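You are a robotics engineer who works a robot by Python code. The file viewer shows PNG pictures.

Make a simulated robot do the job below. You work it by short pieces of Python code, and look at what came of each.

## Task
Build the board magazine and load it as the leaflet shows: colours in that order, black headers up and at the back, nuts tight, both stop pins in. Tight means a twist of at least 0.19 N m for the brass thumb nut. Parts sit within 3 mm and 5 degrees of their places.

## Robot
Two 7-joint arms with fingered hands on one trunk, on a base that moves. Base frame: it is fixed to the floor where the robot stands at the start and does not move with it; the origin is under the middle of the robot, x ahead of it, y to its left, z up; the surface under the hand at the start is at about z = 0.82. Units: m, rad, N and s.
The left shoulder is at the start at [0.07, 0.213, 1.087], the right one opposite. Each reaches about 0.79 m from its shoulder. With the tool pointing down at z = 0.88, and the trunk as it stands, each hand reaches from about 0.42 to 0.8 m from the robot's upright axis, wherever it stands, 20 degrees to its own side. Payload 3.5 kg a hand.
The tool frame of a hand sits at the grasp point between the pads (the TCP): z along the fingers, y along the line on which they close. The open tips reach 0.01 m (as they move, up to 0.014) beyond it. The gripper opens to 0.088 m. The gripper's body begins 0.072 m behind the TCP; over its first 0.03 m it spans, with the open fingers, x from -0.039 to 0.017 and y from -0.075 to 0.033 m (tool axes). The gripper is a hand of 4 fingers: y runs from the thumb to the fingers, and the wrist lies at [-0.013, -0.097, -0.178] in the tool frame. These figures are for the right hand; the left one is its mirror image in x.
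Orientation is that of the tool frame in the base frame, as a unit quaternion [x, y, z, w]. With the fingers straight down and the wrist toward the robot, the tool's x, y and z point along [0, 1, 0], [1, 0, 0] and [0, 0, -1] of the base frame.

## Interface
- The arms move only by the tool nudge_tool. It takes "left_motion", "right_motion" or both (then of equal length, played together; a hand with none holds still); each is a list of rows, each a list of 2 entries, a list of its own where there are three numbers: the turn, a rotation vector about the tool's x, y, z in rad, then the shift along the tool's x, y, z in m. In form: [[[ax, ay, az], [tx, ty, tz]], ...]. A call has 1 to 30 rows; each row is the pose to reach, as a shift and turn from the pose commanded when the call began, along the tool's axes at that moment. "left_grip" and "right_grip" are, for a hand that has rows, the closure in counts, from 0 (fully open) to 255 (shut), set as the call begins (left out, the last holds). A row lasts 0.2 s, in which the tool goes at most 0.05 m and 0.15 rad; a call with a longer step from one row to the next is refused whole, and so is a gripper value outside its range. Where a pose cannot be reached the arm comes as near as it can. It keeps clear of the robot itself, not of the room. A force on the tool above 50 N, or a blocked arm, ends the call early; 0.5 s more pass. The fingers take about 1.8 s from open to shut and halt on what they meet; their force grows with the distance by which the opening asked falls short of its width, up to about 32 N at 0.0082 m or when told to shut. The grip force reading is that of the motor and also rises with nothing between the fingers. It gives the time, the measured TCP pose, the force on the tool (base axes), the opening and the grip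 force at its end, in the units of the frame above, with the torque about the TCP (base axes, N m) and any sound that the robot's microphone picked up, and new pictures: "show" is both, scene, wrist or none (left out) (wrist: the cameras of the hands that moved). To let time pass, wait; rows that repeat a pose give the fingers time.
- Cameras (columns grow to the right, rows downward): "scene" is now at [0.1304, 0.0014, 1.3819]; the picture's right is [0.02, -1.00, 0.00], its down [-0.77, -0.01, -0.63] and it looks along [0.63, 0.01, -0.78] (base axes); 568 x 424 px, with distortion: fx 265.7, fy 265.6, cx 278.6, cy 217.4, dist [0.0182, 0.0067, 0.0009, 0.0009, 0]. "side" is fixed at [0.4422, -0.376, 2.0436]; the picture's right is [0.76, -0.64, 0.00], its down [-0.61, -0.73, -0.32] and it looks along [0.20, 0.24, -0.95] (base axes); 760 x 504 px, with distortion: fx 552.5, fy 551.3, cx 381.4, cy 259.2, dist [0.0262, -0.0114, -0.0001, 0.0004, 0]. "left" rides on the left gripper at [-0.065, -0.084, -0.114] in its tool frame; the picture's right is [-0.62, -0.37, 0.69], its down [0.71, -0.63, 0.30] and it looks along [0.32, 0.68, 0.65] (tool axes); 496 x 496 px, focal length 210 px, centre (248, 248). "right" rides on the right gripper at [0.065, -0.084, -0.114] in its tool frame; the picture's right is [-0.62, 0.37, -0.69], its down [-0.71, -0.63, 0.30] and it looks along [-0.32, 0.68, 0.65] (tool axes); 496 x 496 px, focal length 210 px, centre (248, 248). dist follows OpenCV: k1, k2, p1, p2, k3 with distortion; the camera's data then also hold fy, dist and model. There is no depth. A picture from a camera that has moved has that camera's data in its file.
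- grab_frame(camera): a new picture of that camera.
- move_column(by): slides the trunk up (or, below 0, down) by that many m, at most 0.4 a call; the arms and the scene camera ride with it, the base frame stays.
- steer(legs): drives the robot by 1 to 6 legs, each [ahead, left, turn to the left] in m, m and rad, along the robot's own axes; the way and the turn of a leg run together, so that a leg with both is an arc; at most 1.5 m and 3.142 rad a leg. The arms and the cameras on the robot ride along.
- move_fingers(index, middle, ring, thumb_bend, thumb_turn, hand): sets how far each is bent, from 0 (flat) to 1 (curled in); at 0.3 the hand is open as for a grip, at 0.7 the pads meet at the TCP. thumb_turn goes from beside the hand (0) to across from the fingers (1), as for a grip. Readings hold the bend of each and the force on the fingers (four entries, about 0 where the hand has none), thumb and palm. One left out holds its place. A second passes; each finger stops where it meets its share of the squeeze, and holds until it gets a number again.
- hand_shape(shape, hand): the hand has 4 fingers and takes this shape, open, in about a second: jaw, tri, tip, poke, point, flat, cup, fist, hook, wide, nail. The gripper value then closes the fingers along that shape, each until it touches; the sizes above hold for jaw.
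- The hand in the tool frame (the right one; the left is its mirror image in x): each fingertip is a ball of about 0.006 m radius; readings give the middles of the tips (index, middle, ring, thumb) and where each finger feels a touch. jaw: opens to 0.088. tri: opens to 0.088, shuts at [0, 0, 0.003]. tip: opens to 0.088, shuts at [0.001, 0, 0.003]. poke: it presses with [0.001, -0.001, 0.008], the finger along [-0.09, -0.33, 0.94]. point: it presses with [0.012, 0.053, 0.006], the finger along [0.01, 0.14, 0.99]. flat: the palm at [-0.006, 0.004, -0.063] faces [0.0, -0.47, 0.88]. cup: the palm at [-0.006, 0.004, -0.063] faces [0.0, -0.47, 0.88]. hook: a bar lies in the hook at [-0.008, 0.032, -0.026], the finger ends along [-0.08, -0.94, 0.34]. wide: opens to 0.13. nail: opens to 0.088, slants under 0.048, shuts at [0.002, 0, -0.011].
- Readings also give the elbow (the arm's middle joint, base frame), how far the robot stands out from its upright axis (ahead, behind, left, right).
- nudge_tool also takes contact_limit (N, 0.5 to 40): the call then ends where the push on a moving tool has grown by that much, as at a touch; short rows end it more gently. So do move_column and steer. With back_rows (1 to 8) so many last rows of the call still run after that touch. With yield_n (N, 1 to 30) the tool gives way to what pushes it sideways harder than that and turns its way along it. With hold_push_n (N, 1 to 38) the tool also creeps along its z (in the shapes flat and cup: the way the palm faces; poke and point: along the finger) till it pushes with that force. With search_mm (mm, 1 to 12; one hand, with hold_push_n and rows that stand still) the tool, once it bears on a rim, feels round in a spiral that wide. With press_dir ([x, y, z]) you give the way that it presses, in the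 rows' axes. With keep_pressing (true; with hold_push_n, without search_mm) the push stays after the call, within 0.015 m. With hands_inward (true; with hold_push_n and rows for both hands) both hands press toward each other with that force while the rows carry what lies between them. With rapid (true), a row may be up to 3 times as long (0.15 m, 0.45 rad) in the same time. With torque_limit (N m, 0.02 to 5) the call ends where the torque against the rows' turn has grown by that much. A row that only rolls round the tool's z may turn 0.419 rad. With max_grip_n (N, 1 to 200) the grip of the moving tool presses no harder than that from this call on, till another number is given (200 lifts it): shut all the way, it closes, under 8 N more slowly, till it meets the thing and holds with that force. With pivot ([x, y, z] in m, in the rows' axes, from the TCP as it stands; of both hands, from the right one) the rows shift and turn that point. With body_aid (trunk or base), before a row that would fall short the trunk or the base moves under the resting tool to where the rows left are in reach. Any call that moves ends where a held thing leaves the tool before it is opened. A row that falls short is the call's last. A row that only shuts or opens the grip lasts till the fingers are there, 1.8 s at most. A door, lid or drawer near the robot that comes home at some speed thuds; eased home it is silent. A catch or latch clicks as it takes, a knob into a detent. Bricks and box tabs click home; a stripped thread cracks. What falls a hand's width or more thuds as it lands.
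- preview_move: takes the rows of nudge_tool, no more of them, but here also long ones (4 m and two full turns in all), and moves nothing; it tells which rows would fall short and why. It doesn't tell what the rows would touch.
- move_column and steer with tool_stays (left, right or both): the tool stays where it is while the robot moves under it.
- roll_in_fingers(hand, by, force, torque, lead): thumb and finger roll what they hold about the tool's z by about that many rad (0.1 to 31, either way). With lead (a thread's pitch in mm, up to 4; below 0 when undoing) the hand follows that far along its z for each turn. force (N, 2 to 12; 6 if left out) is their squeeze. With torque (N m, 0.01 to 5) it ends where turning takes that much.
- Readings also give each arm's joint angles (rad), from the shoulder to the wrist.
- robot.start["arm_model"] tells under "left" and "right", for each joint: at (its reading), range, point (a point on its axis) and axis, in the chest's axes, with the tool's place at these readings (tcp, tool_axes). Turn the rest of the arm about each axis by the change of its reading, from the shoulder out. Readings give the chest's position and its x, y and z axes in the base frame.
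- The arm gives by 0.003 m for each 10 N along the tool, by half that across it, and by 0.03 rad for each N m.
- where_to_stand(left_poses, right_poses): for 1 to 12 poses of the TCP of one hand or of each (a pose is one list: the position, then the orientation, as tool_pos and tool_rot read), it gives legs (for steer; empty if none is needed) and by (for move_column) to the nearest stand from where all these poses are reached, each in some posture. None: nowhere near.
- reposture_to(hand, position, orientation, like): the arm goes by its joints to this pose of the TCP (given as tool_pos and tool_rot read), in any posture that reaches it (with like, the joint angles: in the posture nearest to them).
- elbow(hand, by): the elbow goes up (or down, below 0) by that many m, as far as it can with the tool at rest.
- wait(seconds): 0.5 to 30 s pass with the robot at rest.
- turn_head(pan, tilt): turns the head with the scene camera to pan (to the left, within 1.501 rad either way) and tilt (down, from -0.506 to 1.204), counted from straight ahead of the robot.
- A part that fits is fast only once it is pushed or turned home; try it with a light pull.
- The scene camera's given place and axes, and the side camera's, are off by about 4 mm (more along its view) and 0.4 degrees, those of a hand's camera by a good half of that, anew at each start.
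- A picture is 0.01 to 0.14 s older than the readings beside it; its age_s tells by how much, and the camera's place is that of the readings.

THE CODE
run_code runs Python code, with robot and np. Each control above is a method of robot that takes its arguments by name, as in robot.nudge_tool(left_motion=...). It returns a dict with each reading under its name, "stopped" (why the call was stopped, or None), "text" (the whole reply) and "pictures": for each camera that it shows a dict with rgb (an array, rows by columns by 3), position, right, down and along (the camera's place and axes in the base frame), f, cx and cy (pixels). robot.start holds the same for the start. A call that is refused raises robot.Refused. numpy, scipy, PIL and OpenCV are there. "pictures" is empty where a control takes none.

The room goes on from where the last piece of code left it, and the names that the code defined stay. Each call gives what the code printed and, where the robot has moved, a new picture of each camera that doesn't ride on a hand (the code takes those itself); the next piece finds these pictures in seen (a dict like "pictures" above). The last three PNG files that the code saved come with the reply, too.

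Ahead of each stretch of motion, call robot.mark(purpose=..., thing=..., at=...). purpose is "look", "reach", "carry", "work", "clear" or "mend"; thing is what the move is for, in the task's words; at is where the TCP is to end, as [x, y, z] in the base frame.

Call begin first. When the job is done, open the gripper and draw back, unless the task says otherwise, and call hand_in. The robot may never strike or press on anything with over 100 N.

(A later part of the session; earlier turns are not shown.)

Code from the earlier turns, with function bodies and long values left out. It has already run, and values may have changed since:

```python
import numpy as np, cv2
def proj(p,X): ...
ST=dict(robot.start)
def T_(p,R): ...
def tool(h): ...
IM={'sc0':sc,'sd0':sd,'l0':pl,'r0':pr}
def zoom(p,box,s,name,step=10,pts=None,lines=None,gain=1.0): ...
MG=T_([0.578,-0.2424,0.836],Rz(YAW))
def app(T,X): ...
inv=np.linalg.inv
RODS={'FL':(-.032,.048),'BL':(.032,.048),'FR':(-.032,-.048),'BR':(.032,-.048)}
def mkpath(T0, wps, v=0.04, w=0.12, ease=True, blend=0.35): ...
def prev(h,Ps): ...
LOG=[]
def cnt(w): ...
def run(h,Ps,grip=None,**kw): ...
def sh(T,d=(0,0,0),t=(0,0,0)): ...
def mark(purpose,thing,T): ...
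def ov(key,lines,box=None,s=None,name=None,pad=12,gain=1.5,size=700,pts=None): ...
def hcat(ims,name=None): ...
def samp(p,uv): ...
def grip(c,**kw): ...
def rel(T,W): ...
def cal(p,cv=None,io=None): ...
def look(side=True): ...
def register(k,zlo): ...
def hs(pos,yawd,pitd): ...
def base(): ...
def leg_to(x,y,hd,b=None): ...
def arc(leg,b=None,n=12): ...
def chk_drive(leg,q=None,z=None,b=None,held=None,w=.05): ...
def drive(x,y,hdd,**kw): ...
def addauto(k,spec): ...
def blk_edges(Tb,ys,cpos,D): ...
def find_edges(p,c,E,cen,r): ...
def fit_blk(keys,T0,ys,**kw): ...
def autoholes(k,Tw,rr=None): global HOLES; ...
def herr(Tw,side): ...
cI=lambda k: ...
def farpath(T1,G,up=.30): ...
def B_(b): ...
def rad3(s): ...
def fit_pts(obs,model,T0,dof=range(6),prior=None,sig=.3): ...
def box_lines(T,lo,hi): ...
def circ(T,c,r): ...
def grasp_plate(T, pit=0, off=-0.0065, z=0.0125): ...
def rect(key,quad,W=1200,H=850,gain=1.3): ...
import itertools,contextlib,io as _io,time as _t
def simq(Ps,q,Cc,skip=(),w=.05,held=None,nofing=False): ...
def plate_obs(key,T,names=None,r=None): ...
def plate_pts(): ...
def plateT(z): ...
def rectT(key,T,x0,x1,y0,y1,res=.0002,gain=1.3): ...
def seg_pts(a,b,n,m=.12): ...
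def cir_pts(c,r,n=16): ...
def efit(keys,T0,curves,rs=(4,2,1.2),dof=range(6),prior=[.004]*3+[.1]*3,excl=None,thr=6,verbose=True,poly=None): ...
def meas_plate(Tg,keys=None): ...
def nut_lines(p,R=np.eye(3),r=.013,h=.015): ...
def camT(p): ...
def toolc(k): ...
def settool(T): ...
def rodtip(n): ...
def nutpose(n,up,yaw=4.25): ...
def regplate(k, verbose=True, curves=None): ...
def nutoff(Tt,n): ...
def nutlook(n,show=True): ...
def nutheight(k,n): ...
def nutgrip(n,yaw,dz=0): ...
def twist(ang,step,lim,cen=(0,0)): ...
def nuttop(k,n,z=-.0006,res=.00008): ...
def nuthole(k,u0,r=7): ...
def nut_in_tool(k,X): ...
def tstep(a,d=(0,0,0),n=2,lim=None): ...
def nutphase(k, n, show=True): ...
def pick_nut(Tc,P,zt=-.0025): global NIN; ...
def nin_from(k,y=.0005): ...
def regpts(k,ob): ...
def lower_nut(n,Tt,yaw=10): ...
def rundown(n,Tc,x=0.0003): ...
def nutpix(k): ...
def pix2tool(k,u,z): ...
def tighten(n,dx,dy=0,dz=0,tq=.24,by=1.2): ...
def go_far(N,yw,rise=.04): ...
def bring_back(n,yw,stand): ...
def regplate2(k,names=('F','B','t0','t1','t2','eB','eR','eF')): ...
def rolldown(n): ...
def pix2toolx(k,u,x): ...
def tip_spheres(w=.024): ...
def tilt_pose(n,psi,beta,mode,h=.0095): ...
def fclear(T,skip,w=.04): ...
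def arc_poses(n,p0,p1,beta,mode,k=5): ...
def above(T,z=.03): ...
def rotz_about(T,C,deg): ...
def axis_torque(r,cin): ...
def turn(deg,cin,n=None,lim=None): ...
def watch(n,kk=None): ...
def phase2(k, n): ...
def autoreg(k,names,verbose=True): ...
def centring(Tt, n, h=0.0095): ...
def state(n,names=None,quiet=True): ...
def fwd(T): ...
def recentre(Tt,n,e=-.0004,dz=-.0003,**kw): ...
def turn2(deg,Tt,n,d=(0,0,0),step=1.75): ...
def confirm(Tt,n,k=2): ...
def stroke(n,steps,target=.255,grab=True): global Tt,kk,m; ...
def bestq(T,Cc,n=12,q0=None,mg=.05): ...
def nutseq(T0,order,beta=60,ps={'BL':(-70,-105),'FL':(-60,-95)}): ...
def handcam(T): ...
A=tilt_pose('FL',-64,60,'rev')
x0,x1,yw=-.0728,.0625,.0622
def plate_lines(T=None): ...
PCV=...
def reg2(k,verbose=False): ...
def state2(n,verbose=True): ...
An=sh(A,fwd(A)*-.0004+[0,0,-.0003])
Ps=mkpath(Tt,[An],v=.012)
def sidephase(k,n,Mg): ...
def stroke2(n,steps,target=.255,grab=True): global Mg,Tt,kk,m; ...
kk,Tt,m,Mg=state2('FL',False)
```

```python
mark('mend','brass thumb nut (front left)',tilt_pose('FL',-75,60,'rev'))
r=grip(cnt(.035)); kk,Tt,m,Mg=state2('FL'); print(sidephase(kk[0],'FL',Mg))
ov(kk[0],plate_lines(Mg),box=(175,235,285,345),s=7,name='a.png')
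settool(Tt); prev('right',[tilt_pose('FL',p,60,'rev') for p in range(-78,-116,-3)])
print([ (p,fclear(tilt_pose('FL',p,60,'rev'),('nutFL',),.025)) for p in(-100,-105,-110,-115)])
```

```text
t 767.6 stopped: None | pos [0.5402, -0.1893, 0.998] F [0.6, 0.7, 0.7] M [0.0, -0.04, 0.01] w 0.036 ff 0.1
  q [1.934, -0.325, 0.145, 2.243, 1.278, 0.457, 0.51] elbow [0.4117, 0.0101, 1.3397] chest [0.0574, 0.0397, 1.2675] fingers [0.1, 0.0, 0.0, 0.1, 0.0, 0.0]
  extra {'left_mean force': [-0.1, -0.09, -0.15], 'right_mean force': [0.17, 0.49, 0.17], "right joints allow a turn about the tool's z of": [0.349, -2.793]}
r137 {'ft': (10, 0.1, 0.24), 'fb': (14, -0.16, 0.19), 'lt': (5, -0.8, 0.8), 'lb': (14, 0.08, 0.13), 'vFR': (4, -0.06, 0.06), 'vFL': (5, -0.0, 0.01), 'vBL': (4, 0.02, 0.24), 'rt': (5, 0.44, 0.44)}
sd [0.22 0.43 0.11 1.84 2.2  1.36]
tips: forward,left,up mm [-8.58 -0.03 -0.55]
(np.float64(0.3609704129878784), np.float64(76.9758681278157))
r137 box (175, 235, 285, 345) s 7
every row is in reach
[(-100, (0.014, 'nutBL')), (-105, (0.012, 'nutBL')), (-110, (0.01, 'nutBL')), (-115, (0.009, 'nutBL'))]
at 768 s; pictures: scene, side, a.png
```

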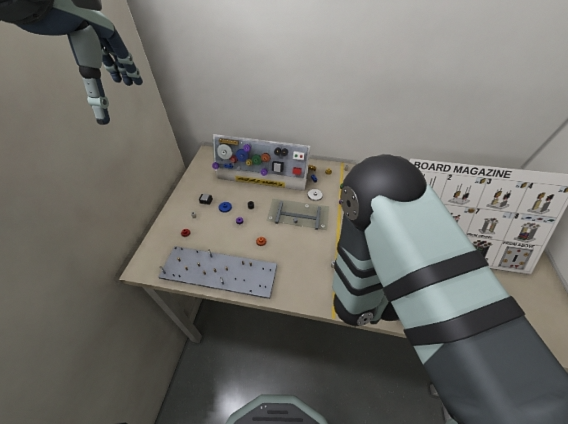

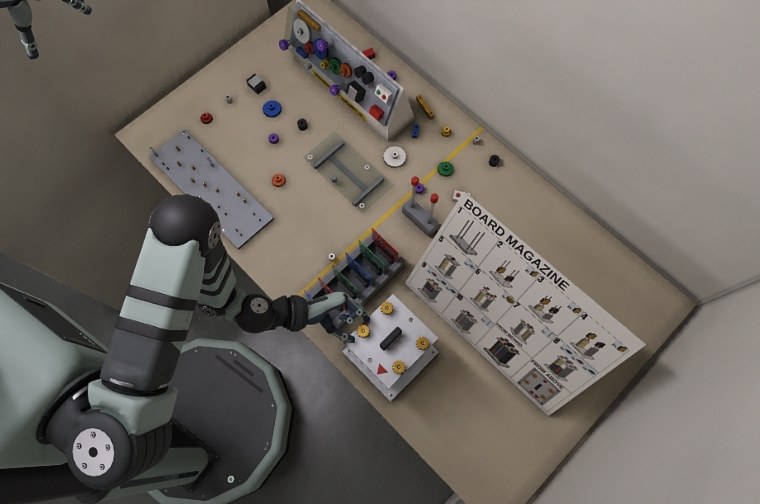

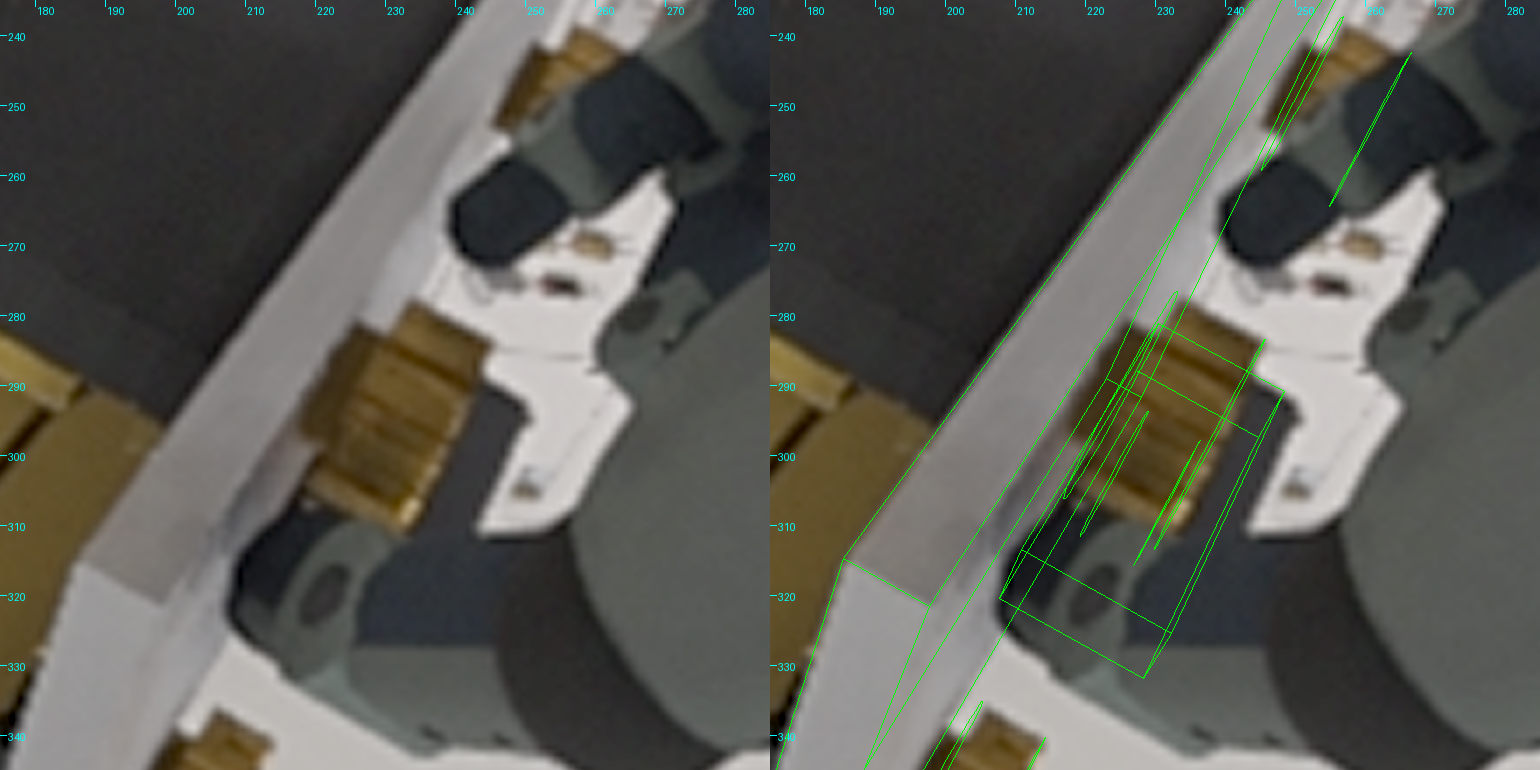

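```python
ft=np.array(ST['right_fingertips']); print(ft); mid=(ft[0]+ft[3])/2; ref=np.array([-.0003,.0002,.0025]); d=Tt[:3,:3]@(mid-ref); f=fwd(Tt); print('open tips vs loaded: fwd %.2f up %.2f'%(d@f*1000,d[2]*1000))
Tn=tilt_pose('BR',100,65,'nat'); d=Tn[:3,:3]@(mid-ref); print('nat: fwd %.2f up %.2f'%(d@fwd(Tn)*1000,d[2]*1000))
for i in range(-6,0): print(LOG[i][0],LOG[i][1][:3,3])
# magazine still in place?
print(rel(Mg,MG))
ov(kk[1],plate_lines(MG),name='a.png',size=600)
```

```text
[[ 0.0002  0.0242  0.0026]
 [-0.0078 -0.0032 -0.0408]
 [-0.0209 -0.0058 -0.047 ]
 [-0.0003 -0.0237  0.0024]]
open tips vs loaded: fwd -0.13 up -0.22
nat: fwd 0.11 up 0.23
[ 1.482  1.623  0.855  1.564 -0.433 -0.394 -0.414] [ 0.6121 -0.2931  0.9983]
[ 1.986 -0.225  0.154  2.428  1.471  0.726  0.595] [ 0.5421 -0.1949  1.0337]
[ 1.819 -0.361  0.005  2.34   1.388  0.731  0.7  ] [ 0.5398 -0.1982  0.9971]
[ 1.822 -0.365  0.01   2.344  1.391  0.726  0.703] [ 0.5408 -0.198   0.9978]
[ 1.82  -0.367  0.01   2.346  1.393  0.728  0.707] [ 0.5401 -0.1964  0.9996]
[ 1.934 -0.325  0.145  2.243  1.278  0.457  0.51 ] [ 0.5402 -0.1893  0.998 ]
pos mm [-0.32 -0.58 -0.16] rot deg [-0.07 -0.1   0.27]
None
sd137 box (330, 281, 450, 400) s 5
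at 768 s; pictures: a.png
```

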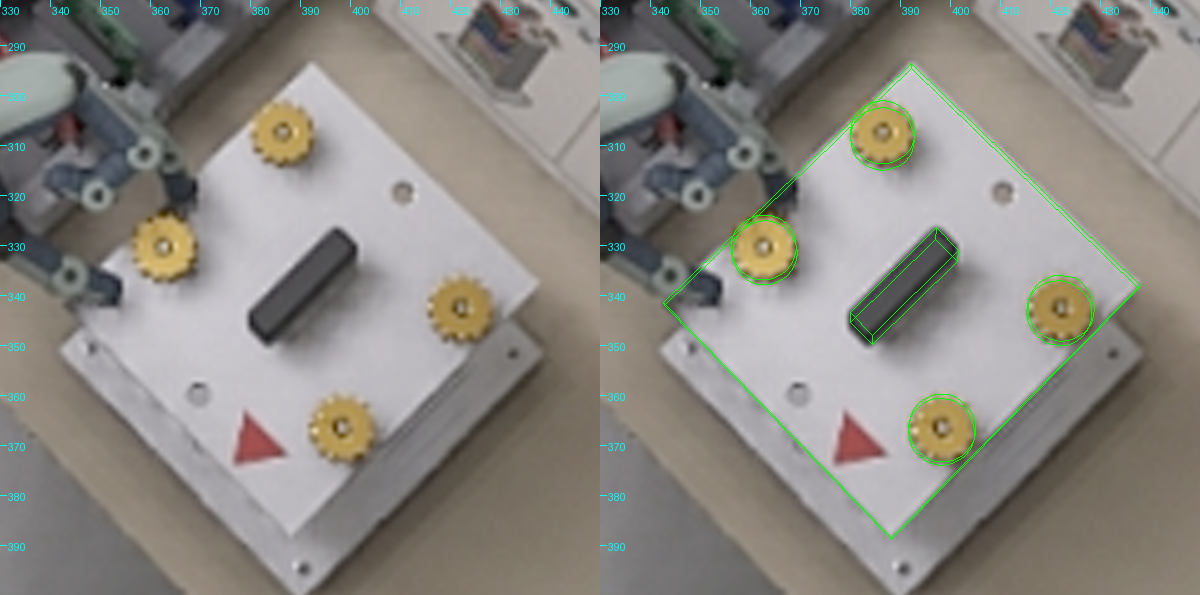

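```python
A=tilt_pose('FL',-73,60,'rev'); An=sh(A,fwd(A)*.0006); settool(Tt)
mark('mend','brass thumb nut (front left)',An)
Ps=mkpath(Tt,[An],v=.004,w=.03); Ps+= [An]
r=run('right',Ps)
kk,Tt,m,Mg=state2('FL'); print(sidephase(kk[0],'FL',Mg))
a=ov(kk[0],plate_lines(Mg),box=(195,245,275,335),s=7,name='a.png')
b=ov(kk[1],plate_lines(MG)[-8:-6]+[app(Tt,np.array(ST['right_fingertips'])[[0,3]])],box=(335,305,385,355),s=12,name='b.png')
```

```text
t 768.6 stopped: None | pos [0.5424, -0.2054, 1.0007] F [-0.1, 0.0, 0.4] M [-0.01, 0.0, 0.03] w 0.036 ff 0.1
  q [1.899, -0.311, 0.073, 2.271, 1.293, 0.56, 0.557] elbow [0.4196, 0.0057, 1.3308] chest [0.0574, 0.0395, 1.2675] fingers [0.0, 0.1, 0.1, 0.0, 0.0, 0.0]
  extra {"right joints allow a turn about the tool's z of": [0.349, -2.793]}
  err mm [ 0.3432 -7.9498  1.8183] deg [-0.1941 -0.3182  0.0656]
r138 {'ft': (10, -0.02, 0.25), 'fb': (14, -0.09, 0.18), 'lt': (12, -0.28, 0.52), 'lb': (14, 0.12, 0.13), 'vFR': (4, -0.04, 0.06), 'vFL': (5, 0.02, 0.11), 'vBL': (3, 0.02, 0.08), 'rt': (5, 0.55, 0.55)}
sd [0.19 0.3  0.09 1.68 1.81 1.24]
tips: forward,left,up mm [11.37 -0.02  0.74]
(np.float64(8.91485924844117), np.float64(126.31955069883821))
r138 box (195, 245, 275, 335) s 7
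sd138 box (335, 305, 385, 355) s 12
at 769 s; pictures: scene, side, a.png, b.png
```

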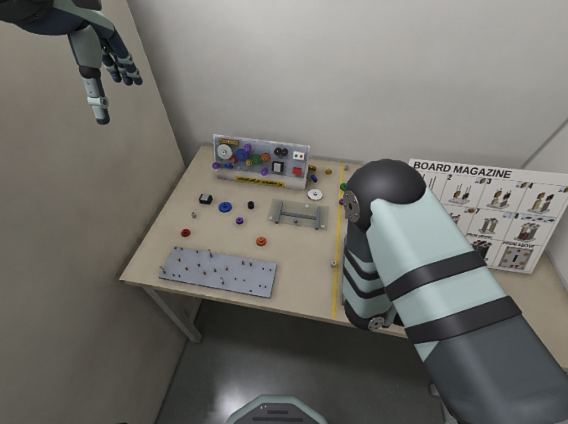

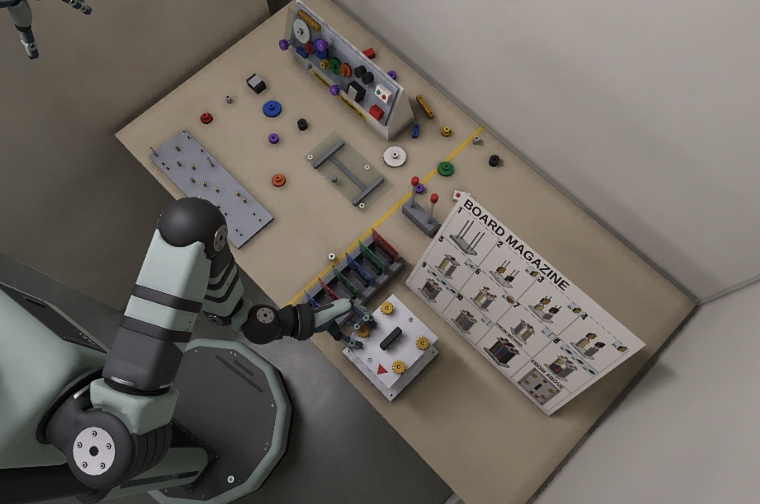

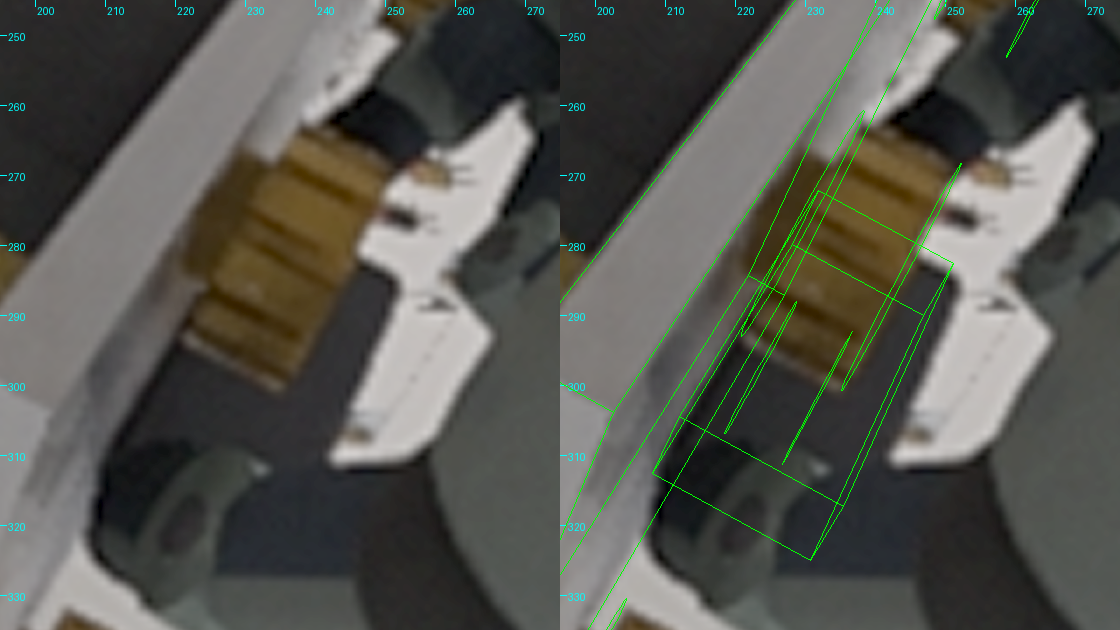

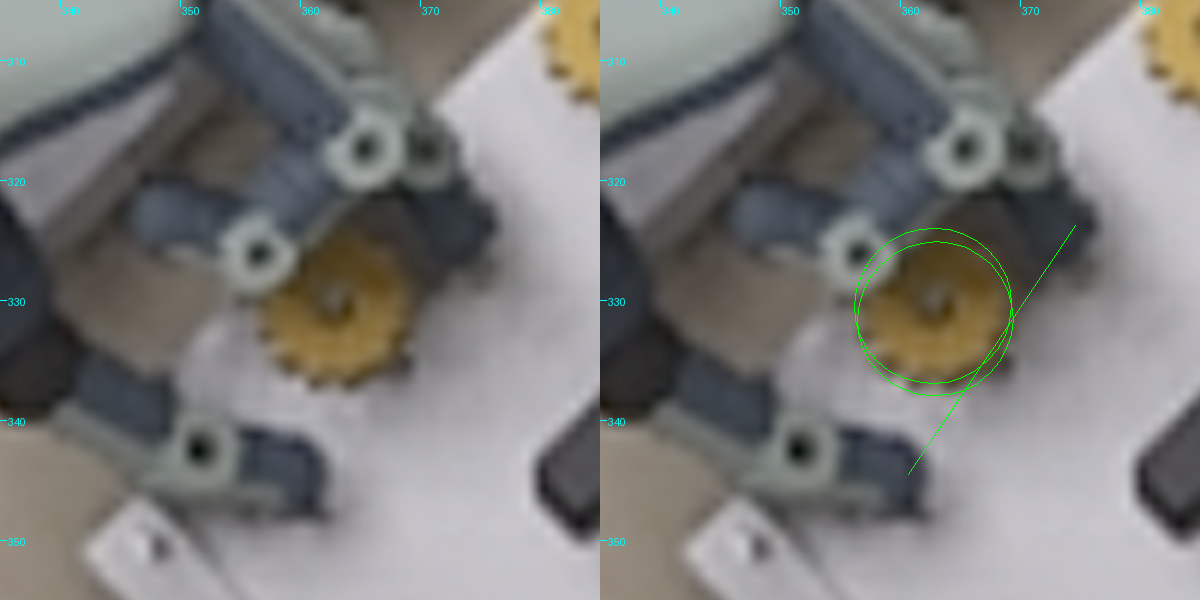

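```python
for k in('r133','r134','r135','r136','r137','r138'):
    with contextlib.redirect_stdout(_io.StringIO()): T_t,_=reg2(k)
    print(k,'toolc',(toolc(k)[:3,3]*1000).round(1),'true',(T_t[:3,3]*1000).round(1),IM[k].get('age_s'))
kk,Tt,m,Mg=state2('FL'); print('toolc',(toolc(kk[0])[:3,3]*1000).round(1),'true',(Tt[:3,3]*1000).round(1))
print(ST['text'])
```

```text
r133 toolc [ 541.5 -197.6  997.1] true [ 541.8 -198.1  997.9] 0.029
r134 toolc [ 539.1 -197.6  997.4] true [ 540.6 -196.7  998.8] 0.046
r135 toolc [ 540.1 -194.8  997.5] true [ 540.6 -195.   999. ] 0.014
r136 toolc [ 539.7 -189.   997.5] true [ 542.  -191.5  997.9] 0.015
r137 toolc [ 538.8 -188.9  997.9] true [ 539.6 -188.3  998.2] 0.043
r138 toolc [ 542.6 -206.7  999.5] true [ 544.8 -207.5  999.5] 0.017
r139 {'ft': (10, -0.08, 0.39), 'fb': (14, -0.13, 0.21), 'lt': (12, -0.3, 0.47), 'lb': (14, 0.11, 0.14), 'vFR': (4, -0.05, 0.05), 'vFL': (5, 0.02, 0.12), 'vBL': (3, 0.04, 0.11), 'rt': (5, 0.57, 0.57)}
sd [0.2  0.3  0.09 1.68 1.84 1.27]
tips: forward,left,up mm [11.36 -0.03  0.75]
toolc [ 542.6 -206.7  999.5] true [ 544.8 -207.5  999.5]
time: 768.6
left_tool_pos: [0.4505, 0.3537, 1.3912]
left_tool_rot: [0.616, 0.787, -0.001, 0.0]
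left_wrist_force: [0.2, -0.2, 0.5]
left_wrist_torque: [0.03, -0.03, 0.0]
left_gripper_width: 0.0876
left_finger_force: 0.0
left_shape: jaw
left_bend: [0.3, 0.3, 0.3, 0.3, 0.97]
left_finger forces: [0.1, 0.0, 0.0, 0.1, 0.0, 0.0]
left_fingertips: [[-0.005, 0.0491, 0.0022], [0.0085, 0.0495, 0.0026], [0.0227, 0.0501, 0.0008], [-0.0002, -0.0498, 0.0003]]
left_joint angles: [2.962, 0.518, 0.86, 1.634, 1.244, -0.609, -0.585]
left_elbow: [0.1048, 0.3991, 1.5308]
right_tool_pos: [0.5424, -0.2054, 1.0007]
right_tool_rot: [0.515, 0.695, -0.297, 0.405]
right_wrist_force: [-0.1, 0.0, 0.4]
right_wrist_torque: [-0.01, 0.0, 0.03]
right_gripper_width: 0.036
right_finger_force: 0.1
right_shape: tip
right_bend: [0.53, 0.93, 0.95, 0.54, 1.0]
right_finger forces: [0.0, 0.1, 0.1, 0.0, 0.0, 0.0]
right_fingertips: [[0.0002, 0.0242, 0.0026], [-0.0078, -0.0032, -0.0408], [-0.0209, -0.0058, -0.047], [-0.0003, -0.0237, 0.0024]]
right_joint angles: [1.899, -0.311, 0.073, 2.271, 1.293, 0.56, 0.557]
right_elbow: [0.4196, 0.0057, 1.3308]
right joints allow a turn about the tool's z of: [0.349, -2.793]
trunk travel left (down, up): [-0.831, 0.009]
robot x, y, heading: [0.0552, 0.0382, 0.241]
stands out: [0.525, 0.265, 0.418, 0.37]
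chest position: [0.0574, 0.0395, 1.2675]
chest axes: [[0.9708, 0.2398, -0.0027], [-0.2398, 0.9708, -0.0006], [0.0024, 0.0012, 1.0]]
head pan, tilt: [0.016, 0.885]
at 769 s; pictures: none, as the robot has not moved
```

```python
settool(Tt)
Ps=mkpath(Tt,[An],v=.004,w=.03); Ps+= [An]
r=run('right',Ps)
kk,Tt,m,Mg=state2('FL'); print(sidephase(kk[0],'FL',Mg))
a=ov(kk[0],plate_lines(Mg),box=(195,245,275,335),s=7,name='a.png')
b=ov(kk[1],plate_lines(MG)[-8:-6]+[app(Tt,np.array(ST['right_fingertips'])[[0,3]])],box=(335,305,385,355),s=12,name='b.png')
```

```text
t 770.1 stopped: None | pos [0.5422, -0.1973, 0.9979] F [-0.2, 0.1, 0.0] M [0.02, 0.02, -0.01] w 0.036 ff 0.2
  q [1.901, -0.332, 0.093, 2.272, 1.299, 0.55, 0.562] elbow [0.4133, 0.0097, 1.3348] chest [0.0573, 0.0395, 1.2675] fingers [0.0, 0.1, 0.0, 0.0, 0.0, 0.0]
  extra {"right joints allow a turn about the tool's z of": [0.349, -2.793]}
  err mm [ 0.1432  0.1502 -0.9817] deg [-0.0147 -0.0946  0.8976]
r140 {'ft': (10, -0.04, 0.36), 'fb': (14, -0.06, 0.09), 'lt': (5, -0.07, 0.52), 'lb': (14, 0.09, 0.12), 'vFR': (4, -0.02, 0.08), 'vFL': (5, -0.01, 0.09), 'vBL': (3, 0.09, 0.17), 'rt': (5, 0.61, 0.61)}
sd [0.23 0.37 0.1  1.65 2.02 1.41]
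tips: forward,left,up mm [-0.09  0.58 -0.16]
(np.float64(3.445494479323772), np.float64(94.66579088675039))
r140 box (195, 245, 275, 335) s 7
sd140 box (335, 305, 385, 355) s 12
at 770 s; pictures: scene, side, a.png, b.png
```

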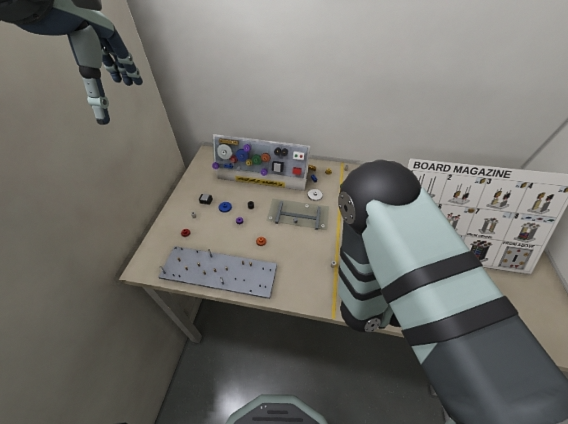

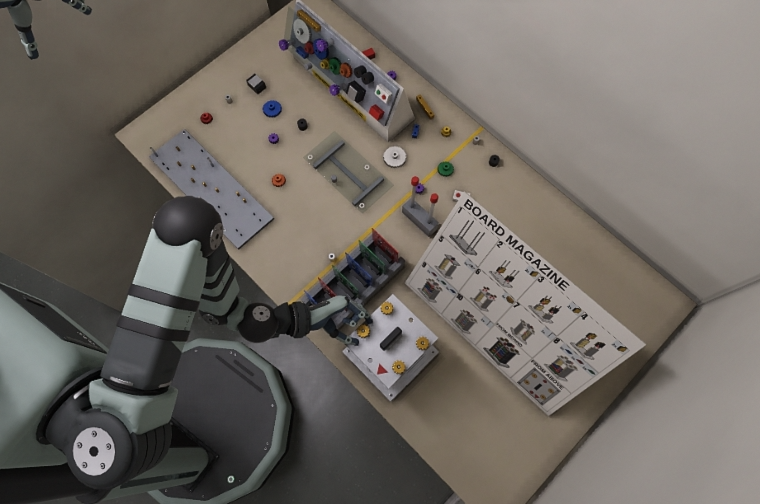

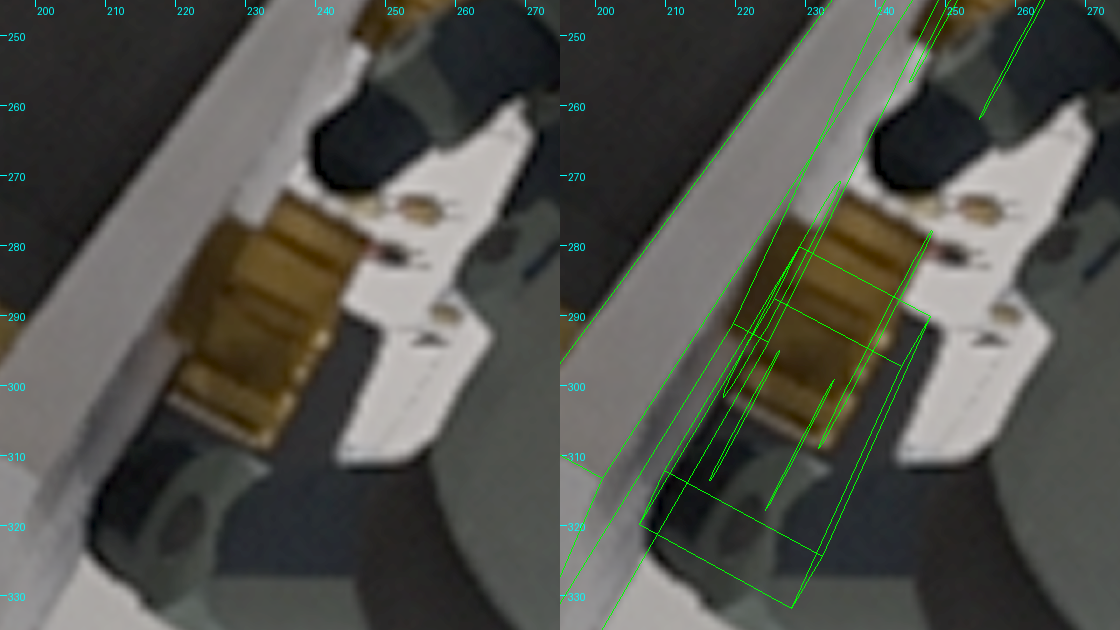

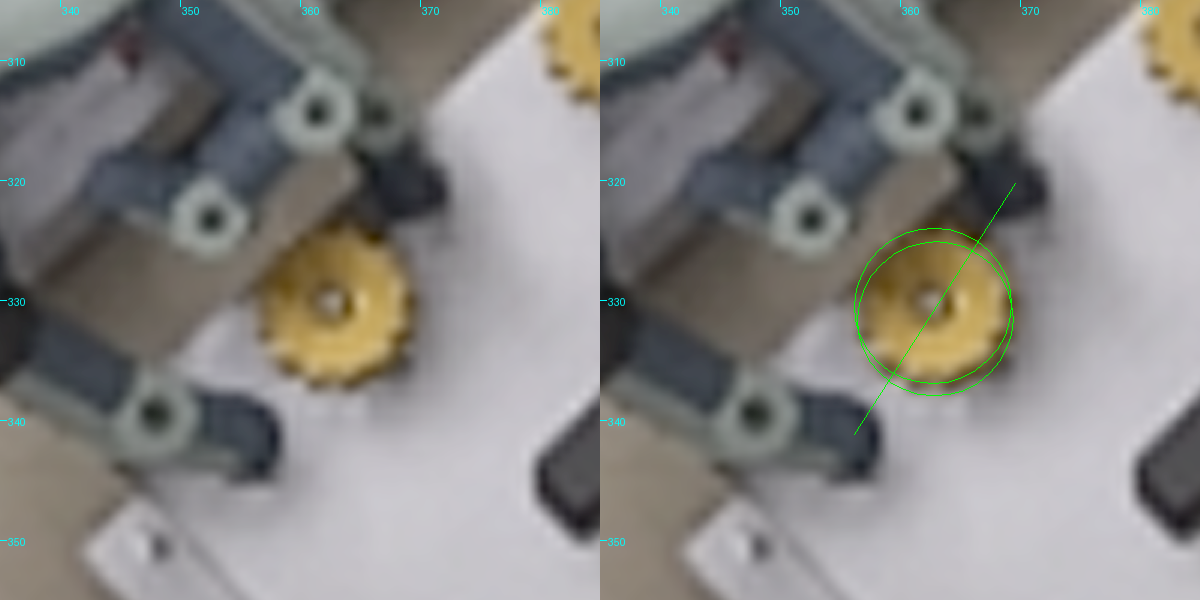

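```python
mark('work','brass thumb nut (front left)',tilt_pose('FL',-105,60,'rev'))
settool(Tt); Tn=sh(Tt,fwd(Tt)*.0011)
r=run('right',[Tn]*6,grip=255)
kk,Tt,m,Mg=state2('FL',False); f=fwd(Tt); F=np.array(r['right_wrist_force']); print('F fwd %.1f'%(F@f),r['right_fingertips'][0],r['right_fingertips'][3],r.get('right_touch'))
a=zoom(IM[kk[0]],(205,245,275,335),8,'a.png',gain=1.6)
```

```text
t 771.8 stopped: None | pos [0.542, -0.1978, 0.9978] F [0.1, -1.2, -0.2] M [-0.01, -0.02, 0.0] w 0.0176 ff 32.1
  q [1.901, -0.332, 0.093, 2.272, 1.299, 0.55, 0.562] elbow [0.4172, 0.0104, 1.3319] chest [0.0573, 0.0394, 1.2675] fingers [28.4, 0.0, 0.0, 0.0, 28.7, 0.0]
  extra {'left_mean force': [-0.14, -0.07, -0.01], 'right_mean force': [0.14, -0.01, 0.3], 'right_touch': [[-0.0006, 0.0133, 0.0031], None, None, [0.0003, -0.0105, 0.0023]], "right joints allow a turn about the tool's z of": [0.349, -2.793]}
  err mm [-0.4269 -0.3803 -0.7601] deg [0.0544 0.1119 0.3019]
tips: forward,left,up mm [ 1.52  0.63 -0.25]
F fwd 1.2 [-0.0004, 0.015, 0.0031] [0.0007, -0.0139, 0.0011] [[-0.0006, 0.0133, 0.0031], None, None, [0.0003, -0.0105, 0.0023]]
at 772 s; pictures: scene, side, a.png
```

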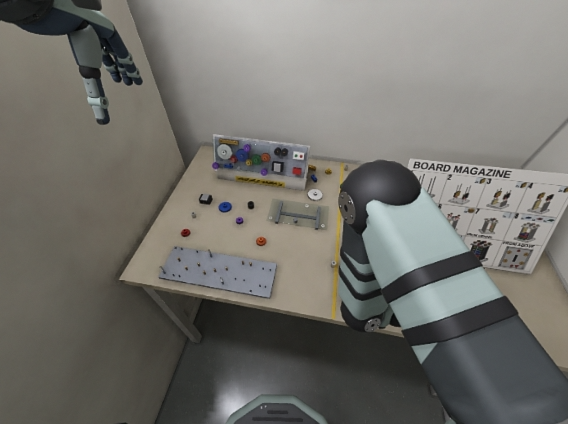

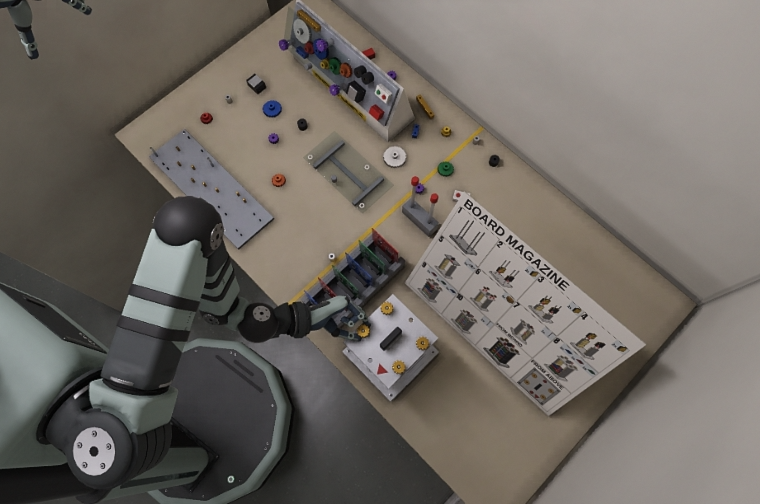

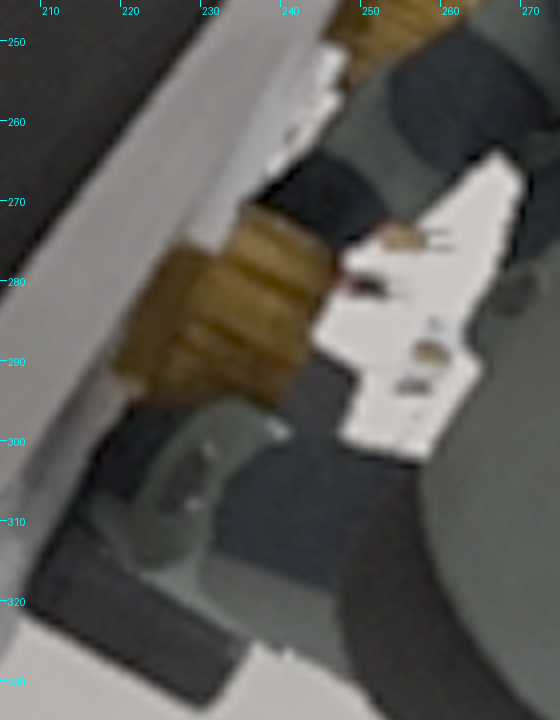

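```python
def stroke3(n,steps,target=.255,e0=.0007):
    global kk,Tt,m,Mg
    ims=[zoom(IM[kk[0]],(205,245,275,335),5,None,gain=1.6)]; Tl=0; ok=False
    for d in steps:
        f=fwd(Tt); de=np.clip(-(m@f-e0)*.6,-.001,.001)
        r,Tq,F=turn2(d,Tt,n,d=f*de,step=2.5); kk,Tt,m,Mg=state2(n,False); ims.append(zoom(IM[kk[0]],(205,245,275,335),5,None,gain=1.6)); print('   shift %.1f'%(de*1000),'q',r['right_joint angles'])
        if Tq>target: ok=True; break
        if r['stopped'] or Tq<Tl-.07 or abs(m@fwd(Tt)-e0)>.0022: print('slip?'); r=grip(cnt(.035)); break
        Tl=max(Tl,Tq)
    hcat(ims,'a.png'); return ok
ok=stroke3('FL',[10,8,8,7]); print(ok)
```

```text
t 773.1 None psi -81.4 Taxis 0.189 M [0.03, -0.04, 0.19] F fwd,left,up [-0.1  2.1  0.3] ff 30.1 27.4 tips [-0.0004, 0.015, 0.0031] [-0.0009, -0.0144, 0.0014]
tips: forward,left,up mm [ 2.95  1.08 -1.06]
   shift -0.5 q [1.943, -0.304, 0.148, 2.182, 1.258, 0.353, 0.476]
slip?
t 774.5 stopped: None | pos [0.5409, -0.1969, 0.9985] F [0.3, 0.2, 0.9] M [-0.01, -0.02, 0.0] w 0.0359 ff 0.0
  q [1.944, -0.302, 0.15, 2.176, 1.255, 0.346, 0.468] elbow [0.4154, 0.0035, 1.3445] chest [0.0576, 0.0413, 1.2675] fingers [0.0, 0.1, 0.0, 0.0, 0.1, 0.1]
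  extra {'left_mean force': [0.03, 0.04, -0.1], 'right_mean force': [1.12, 0.64, -0.66], "right joints allow a turn about the tool's z of": [0.524, -2.967]}
False
at 775 s; pictures: scene, side, a.png
```

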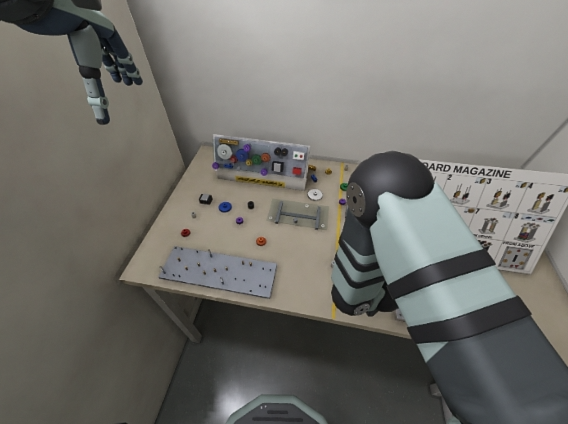

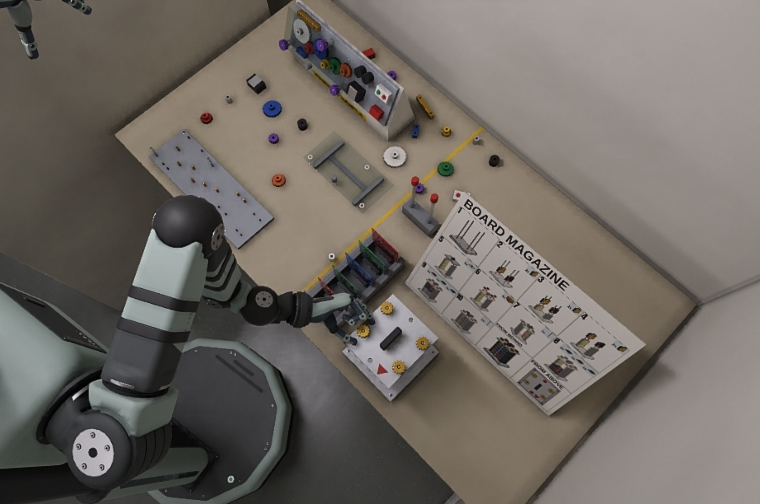

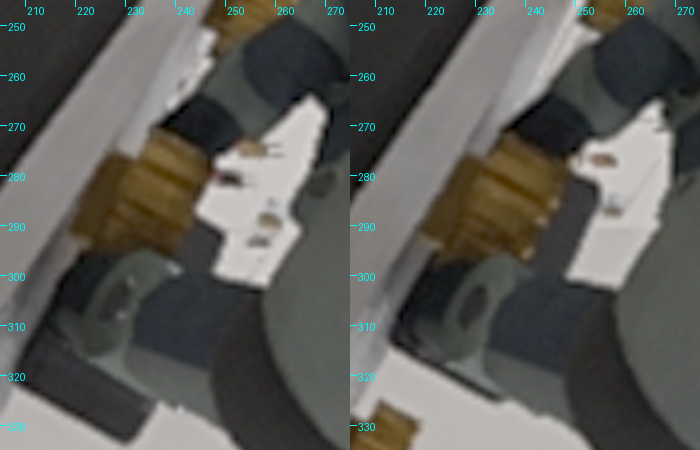

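```python
def hubedge(k,n,Tt):
    # outline of the nut's smooth hub across the line of sight; returns edges as rays in the tool frame
    c=cal(IM[k]); Mg_=toolc(k)@inv(Tt)@MG; P=app(Mg_,[*RODS[n],0]); up=Mg_[:3,2]; d=P-c['position']; d-=up*(d@up); d/=np.linalg.norm(d); l=np.cross(up,d)
    s=np.arange(-.014,.014,.00005); zz=np.arange(.1535,.1551,.0004); X=P+s[:,None,None]*l+zz[None,:,None]*up
    I=samp(IM[k],proj(c,X.reshape(-1,3)).reshape(len(s),len(zz),2)).mean(1); b=I[:,2]; g=np.gradient(gf(I.mean(1),4))
    w1=(s>.005)&(s<.011); w2=(s<-.005)&(s>-.011); s1=s[w1][g[w1].argmax()]; s2=s[w2][g[w2].argmin()]
    return s1,s2,P,l,d,c
from scipy.ndimage import gaussian_filter1d as gf
kk=look()
for k in['r133','r134','r135','r137','r138','r140','r141','r142',kk[0]]:
    T_t,_=reg2(k); s1,s2,P,l,d,c=hubedge(k,'FL',T_t); Tc=toolc(k); Q=P+(s1-.008)*l+[0,0,.1615]; Qt=app(inv(Tc),Q); Ct=app(inv(Tc),c['position']); Qy=Ct+(Qt-Ct)*(0.0003-Ct[1])/(Qt[1]-Ct[1])
    e=(Tc[:3,:3]@(np.array([-.0003,.0002,.0025])-Qy))@fwd(Tc)
    with contextlib.redirect_stdout(_io.StringIO()): mm=centring(T_t,'FL')
    f=fwd(T_t); print(k,'edges %.2f %.2f'%(s1*1000,s2*1000),'e if on the middle plane %.2f'%(e*1000),'reg fwd,left',np.round([mm@f*1000,mm@[-f[1],f[0],0]*1000],2))
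```

```text
r133 edges 7.20 -6.85 e if on the middle plane -0.41 reg fwd,left [ 1.39 -0.14]
r134 edges 7.20 -6.85 e if on the middle plane -0.95 reg fwd,left [-0.33 -0.6 ]
r135 edges 7.15 -6.80 e if on the middle plane -3.96 reg fwd,left [-1.93  0.16]
r137 edges 7.35 -6.75 e if on the middle plane -9.88 reg fwd,left [-8.58 -0.03]
r138 edges 6.55 -7.00 e if on the middle plane 9.28 reg fwd,left [11.37 -0.02]
r140 edges 7.15 -6.80 e if on the middle plane -2.49 reg fwd,left [-0.09  0.58]
r141 edges 6.85 -6.60 e if on the middle plane -1.07 reg fwd,left [1.52 0.63]
r142 edges 6.05 -7.05 e if on the middle plane -2.72 reg fwd,left [2.95 1.08]
r143 edges 7.35 -6.50 e if on the middle plane 0.49 reg fwd,left [ 0.15 -0.93]
at 775 s; pictures: none, as the robot has not moved
```

```python
def lat(k,n):
    T_t,_=reg2(k); s1,s2,P,l,d,c=hubedge(k,n,T_t)
    with contextlib.redirect_stdout(_io.StringIO()): mm=centring(T_t,n)
    f=fwd(T_t); a,b=mm@f*1000,mm@[-f[1],f[0],0]*1000; print('   reg fwd %.2f left %.2f up %.2f  L %.2f  hub %.2f %.2f'%(a,b,mm[2]*1000,a-1.55*b,s1*1000,s2*1000)); return T_t,a-1.55*b
for k in['r135','r141','r142']: lat(k,'FL')
mark('work','brass thumb nut (front left)',tilt_pose('FL',-110,60,'rev'))
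r=grip(255); kk=look(); Tt,L=lat(kk[0],'FL'); f=fwd(Tt); F=np.array(r['right_wrist_force']); print('F fwd %.1f'%(F@f),r['right_fingertips'][0],r['right_fingertips'][3],r.get('right_touch'))
a=zoom(IM[kk[0]],(205,245,275,335),8,'a.png',gain=1.6)
```

```text
reg fwd -1.93 left 0.16 up 0.27  L -2.17  hub 7.15 -6.80
   reg fwd 1.52 left 0.63 up -0.25  L 0.55  hub 6.85 -6.60
   reg fwd 2.95 left 1.08 up -1.06  L 1.28  hub 6.05 -7.05
t 775.8 stopped: None | pos [0.5411, -0.1977, 0.9977] F [0.5, 0.2, -0.4] M [0.0, -0.04, 0.05] w 0.0195 ff 31.9
  q [1.944, -0.302, 0.148, 2.176, 1.255, 0.347, 0.468] elbow [0.4154, 0.0035, 1.3445] chest [0.0586, 0.0409, 1.2688] fingers [22.8, 0.0, 0.1, 0.0, 22.1, 0.1]
  extra {'left_mean force': [0.12, -0.14, -0.05], 'right_mean force': [0.72, -0.14, -0.18], 'right_touch': [[-0.0006, 0.0129, 0.0033], None, None, [-0.0008, -0.0113, 0.0022]], "right joints allow a turn about the tool's z of": [0.524, -2.967]}
   reg fwd 3.59 left 0.91 up -0.88  L 2.18  hub 6.15 -7.00
F fwd -0.1 [0.0005, 0.0164, 0.0031] [-0.0004, -0.0145, 0.002] [[-0.0006, 0.0129, 0.0033], None, None, [-0.0008, -0.0113, 0.0022]]
at 776 s; pictures: scene, side, a.png
```

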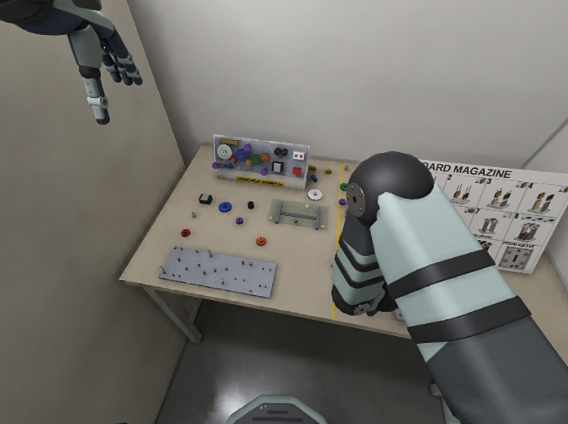

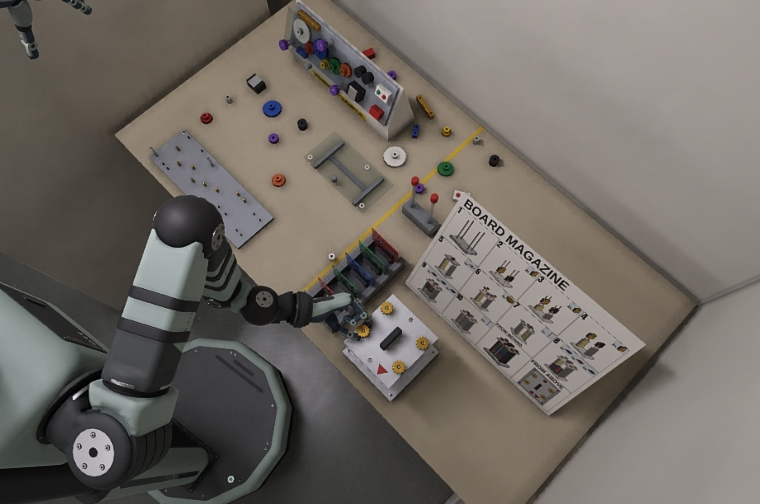

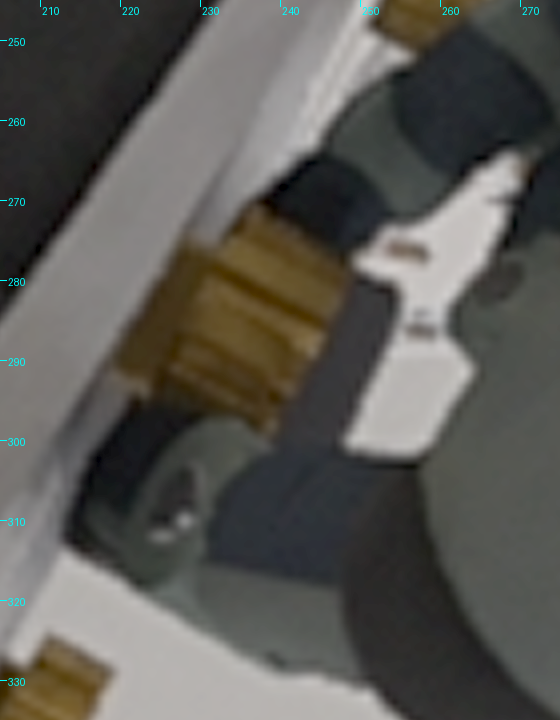

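```python
def pinchT(n):
    T=tool('right').copy(); T[:3,3]=app(MG,[*RODS[n],.1615])-T[:3,:3]@np.array([-.0003,.0008,.0025]); return T
def stroke4(n,steps,target=.255):
    global kk
    ims=[zoom(IM[kk[0]],(205,245,275,335),5,None,gain=1.6)]; Tl=0; ok=False; Ff=0
    for d in steps:
        T=pinchT(n); f=fwd(T); de=-np.sign(Ff)*np.clip((abs(Ff)-1.5)*.0004,0,.001)
        r,Tq,F=turn2(d,T,n,d=f*de,step=2.5); Ff=F@f; kk=look(); ims.append(zoom(IM[kk[0]],(205,245,275,335),5,None,gain=1.6)); print('   shift %.1f'%(de*1000),'q',r['right_joint angles'],r.get('right_touch'))
        if Tq>target: ok=True; break
        if r['stopped'] or Tq<Tl-.08 or abs(Ff)>5: print('slip?'); r=grip(cnt(.035)); break
        Tl=max(Tl,Tq)
    hcat(ims,'a.png'); return ok
ok=stroke4('FL',[13,9,7],target=.265); print(ok)
```

```text
t 777.4 None psi -94.6 Taxis 0.127 M [0.02, 0.02, 0.13] F fwd,left,up [-3.9 -0.2  0.2] ff 29.0 27.9 tips [0.0005, 0.0164, 0.0031] [0.0003, -0.0126, 0.0017]
   shift 0.0 q [1.965, -0.265, 0.188, 2.023, 1.234, 0.096, 0.374] [[-0.0004, 0.0143, 0.0044], None, None, [-0.0006, -0.0103, 0.0023]]
t 779.0 None psi -103.8 Taxis 0.059 M [0.04, 0.01, 0.07] F fwd,left,up [-12.9   0.1   0.2] ff 27.3 28.4 tips [-0.0001, 0.0146, 0.0021] [0.0025, -0.0093, 0.0015]
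   shift 0.9 q [1.957, -0.246, 0.194, 1.895, 1.241, -0.072, 0.323] [[-0.0008, 0.0123, 0.0037], None, None, [0.0011, -0.0072, 0.0027]]
slip?
t 781.5 stopped: None | pos [0.5448, -0.1886, 0.9975] F [-0.4, -0.2, 0.5] M [0.0, -0.03, 0.0] w 0.0354 ff 0.1
  q [1.957, -0.253, 0.197, 1.883, 1.241, -0.082, 0.314] elbow [0.421, -0.0077, 1.3486] chest [0.0582, 0.0417, 1.2677] fingers [0.0, 0.0, 0.0, 0.0, 0.1, 0.0]
  extra {'left_mean force': [-0.05, 0.0, -0.01], 'right_mean force': [0.49, 1.12, 0.23], "right joints allow a turn about the tool's z of": [0.524, -4.189]}
False
at 781 s; pictures: scene, side, a.png
```

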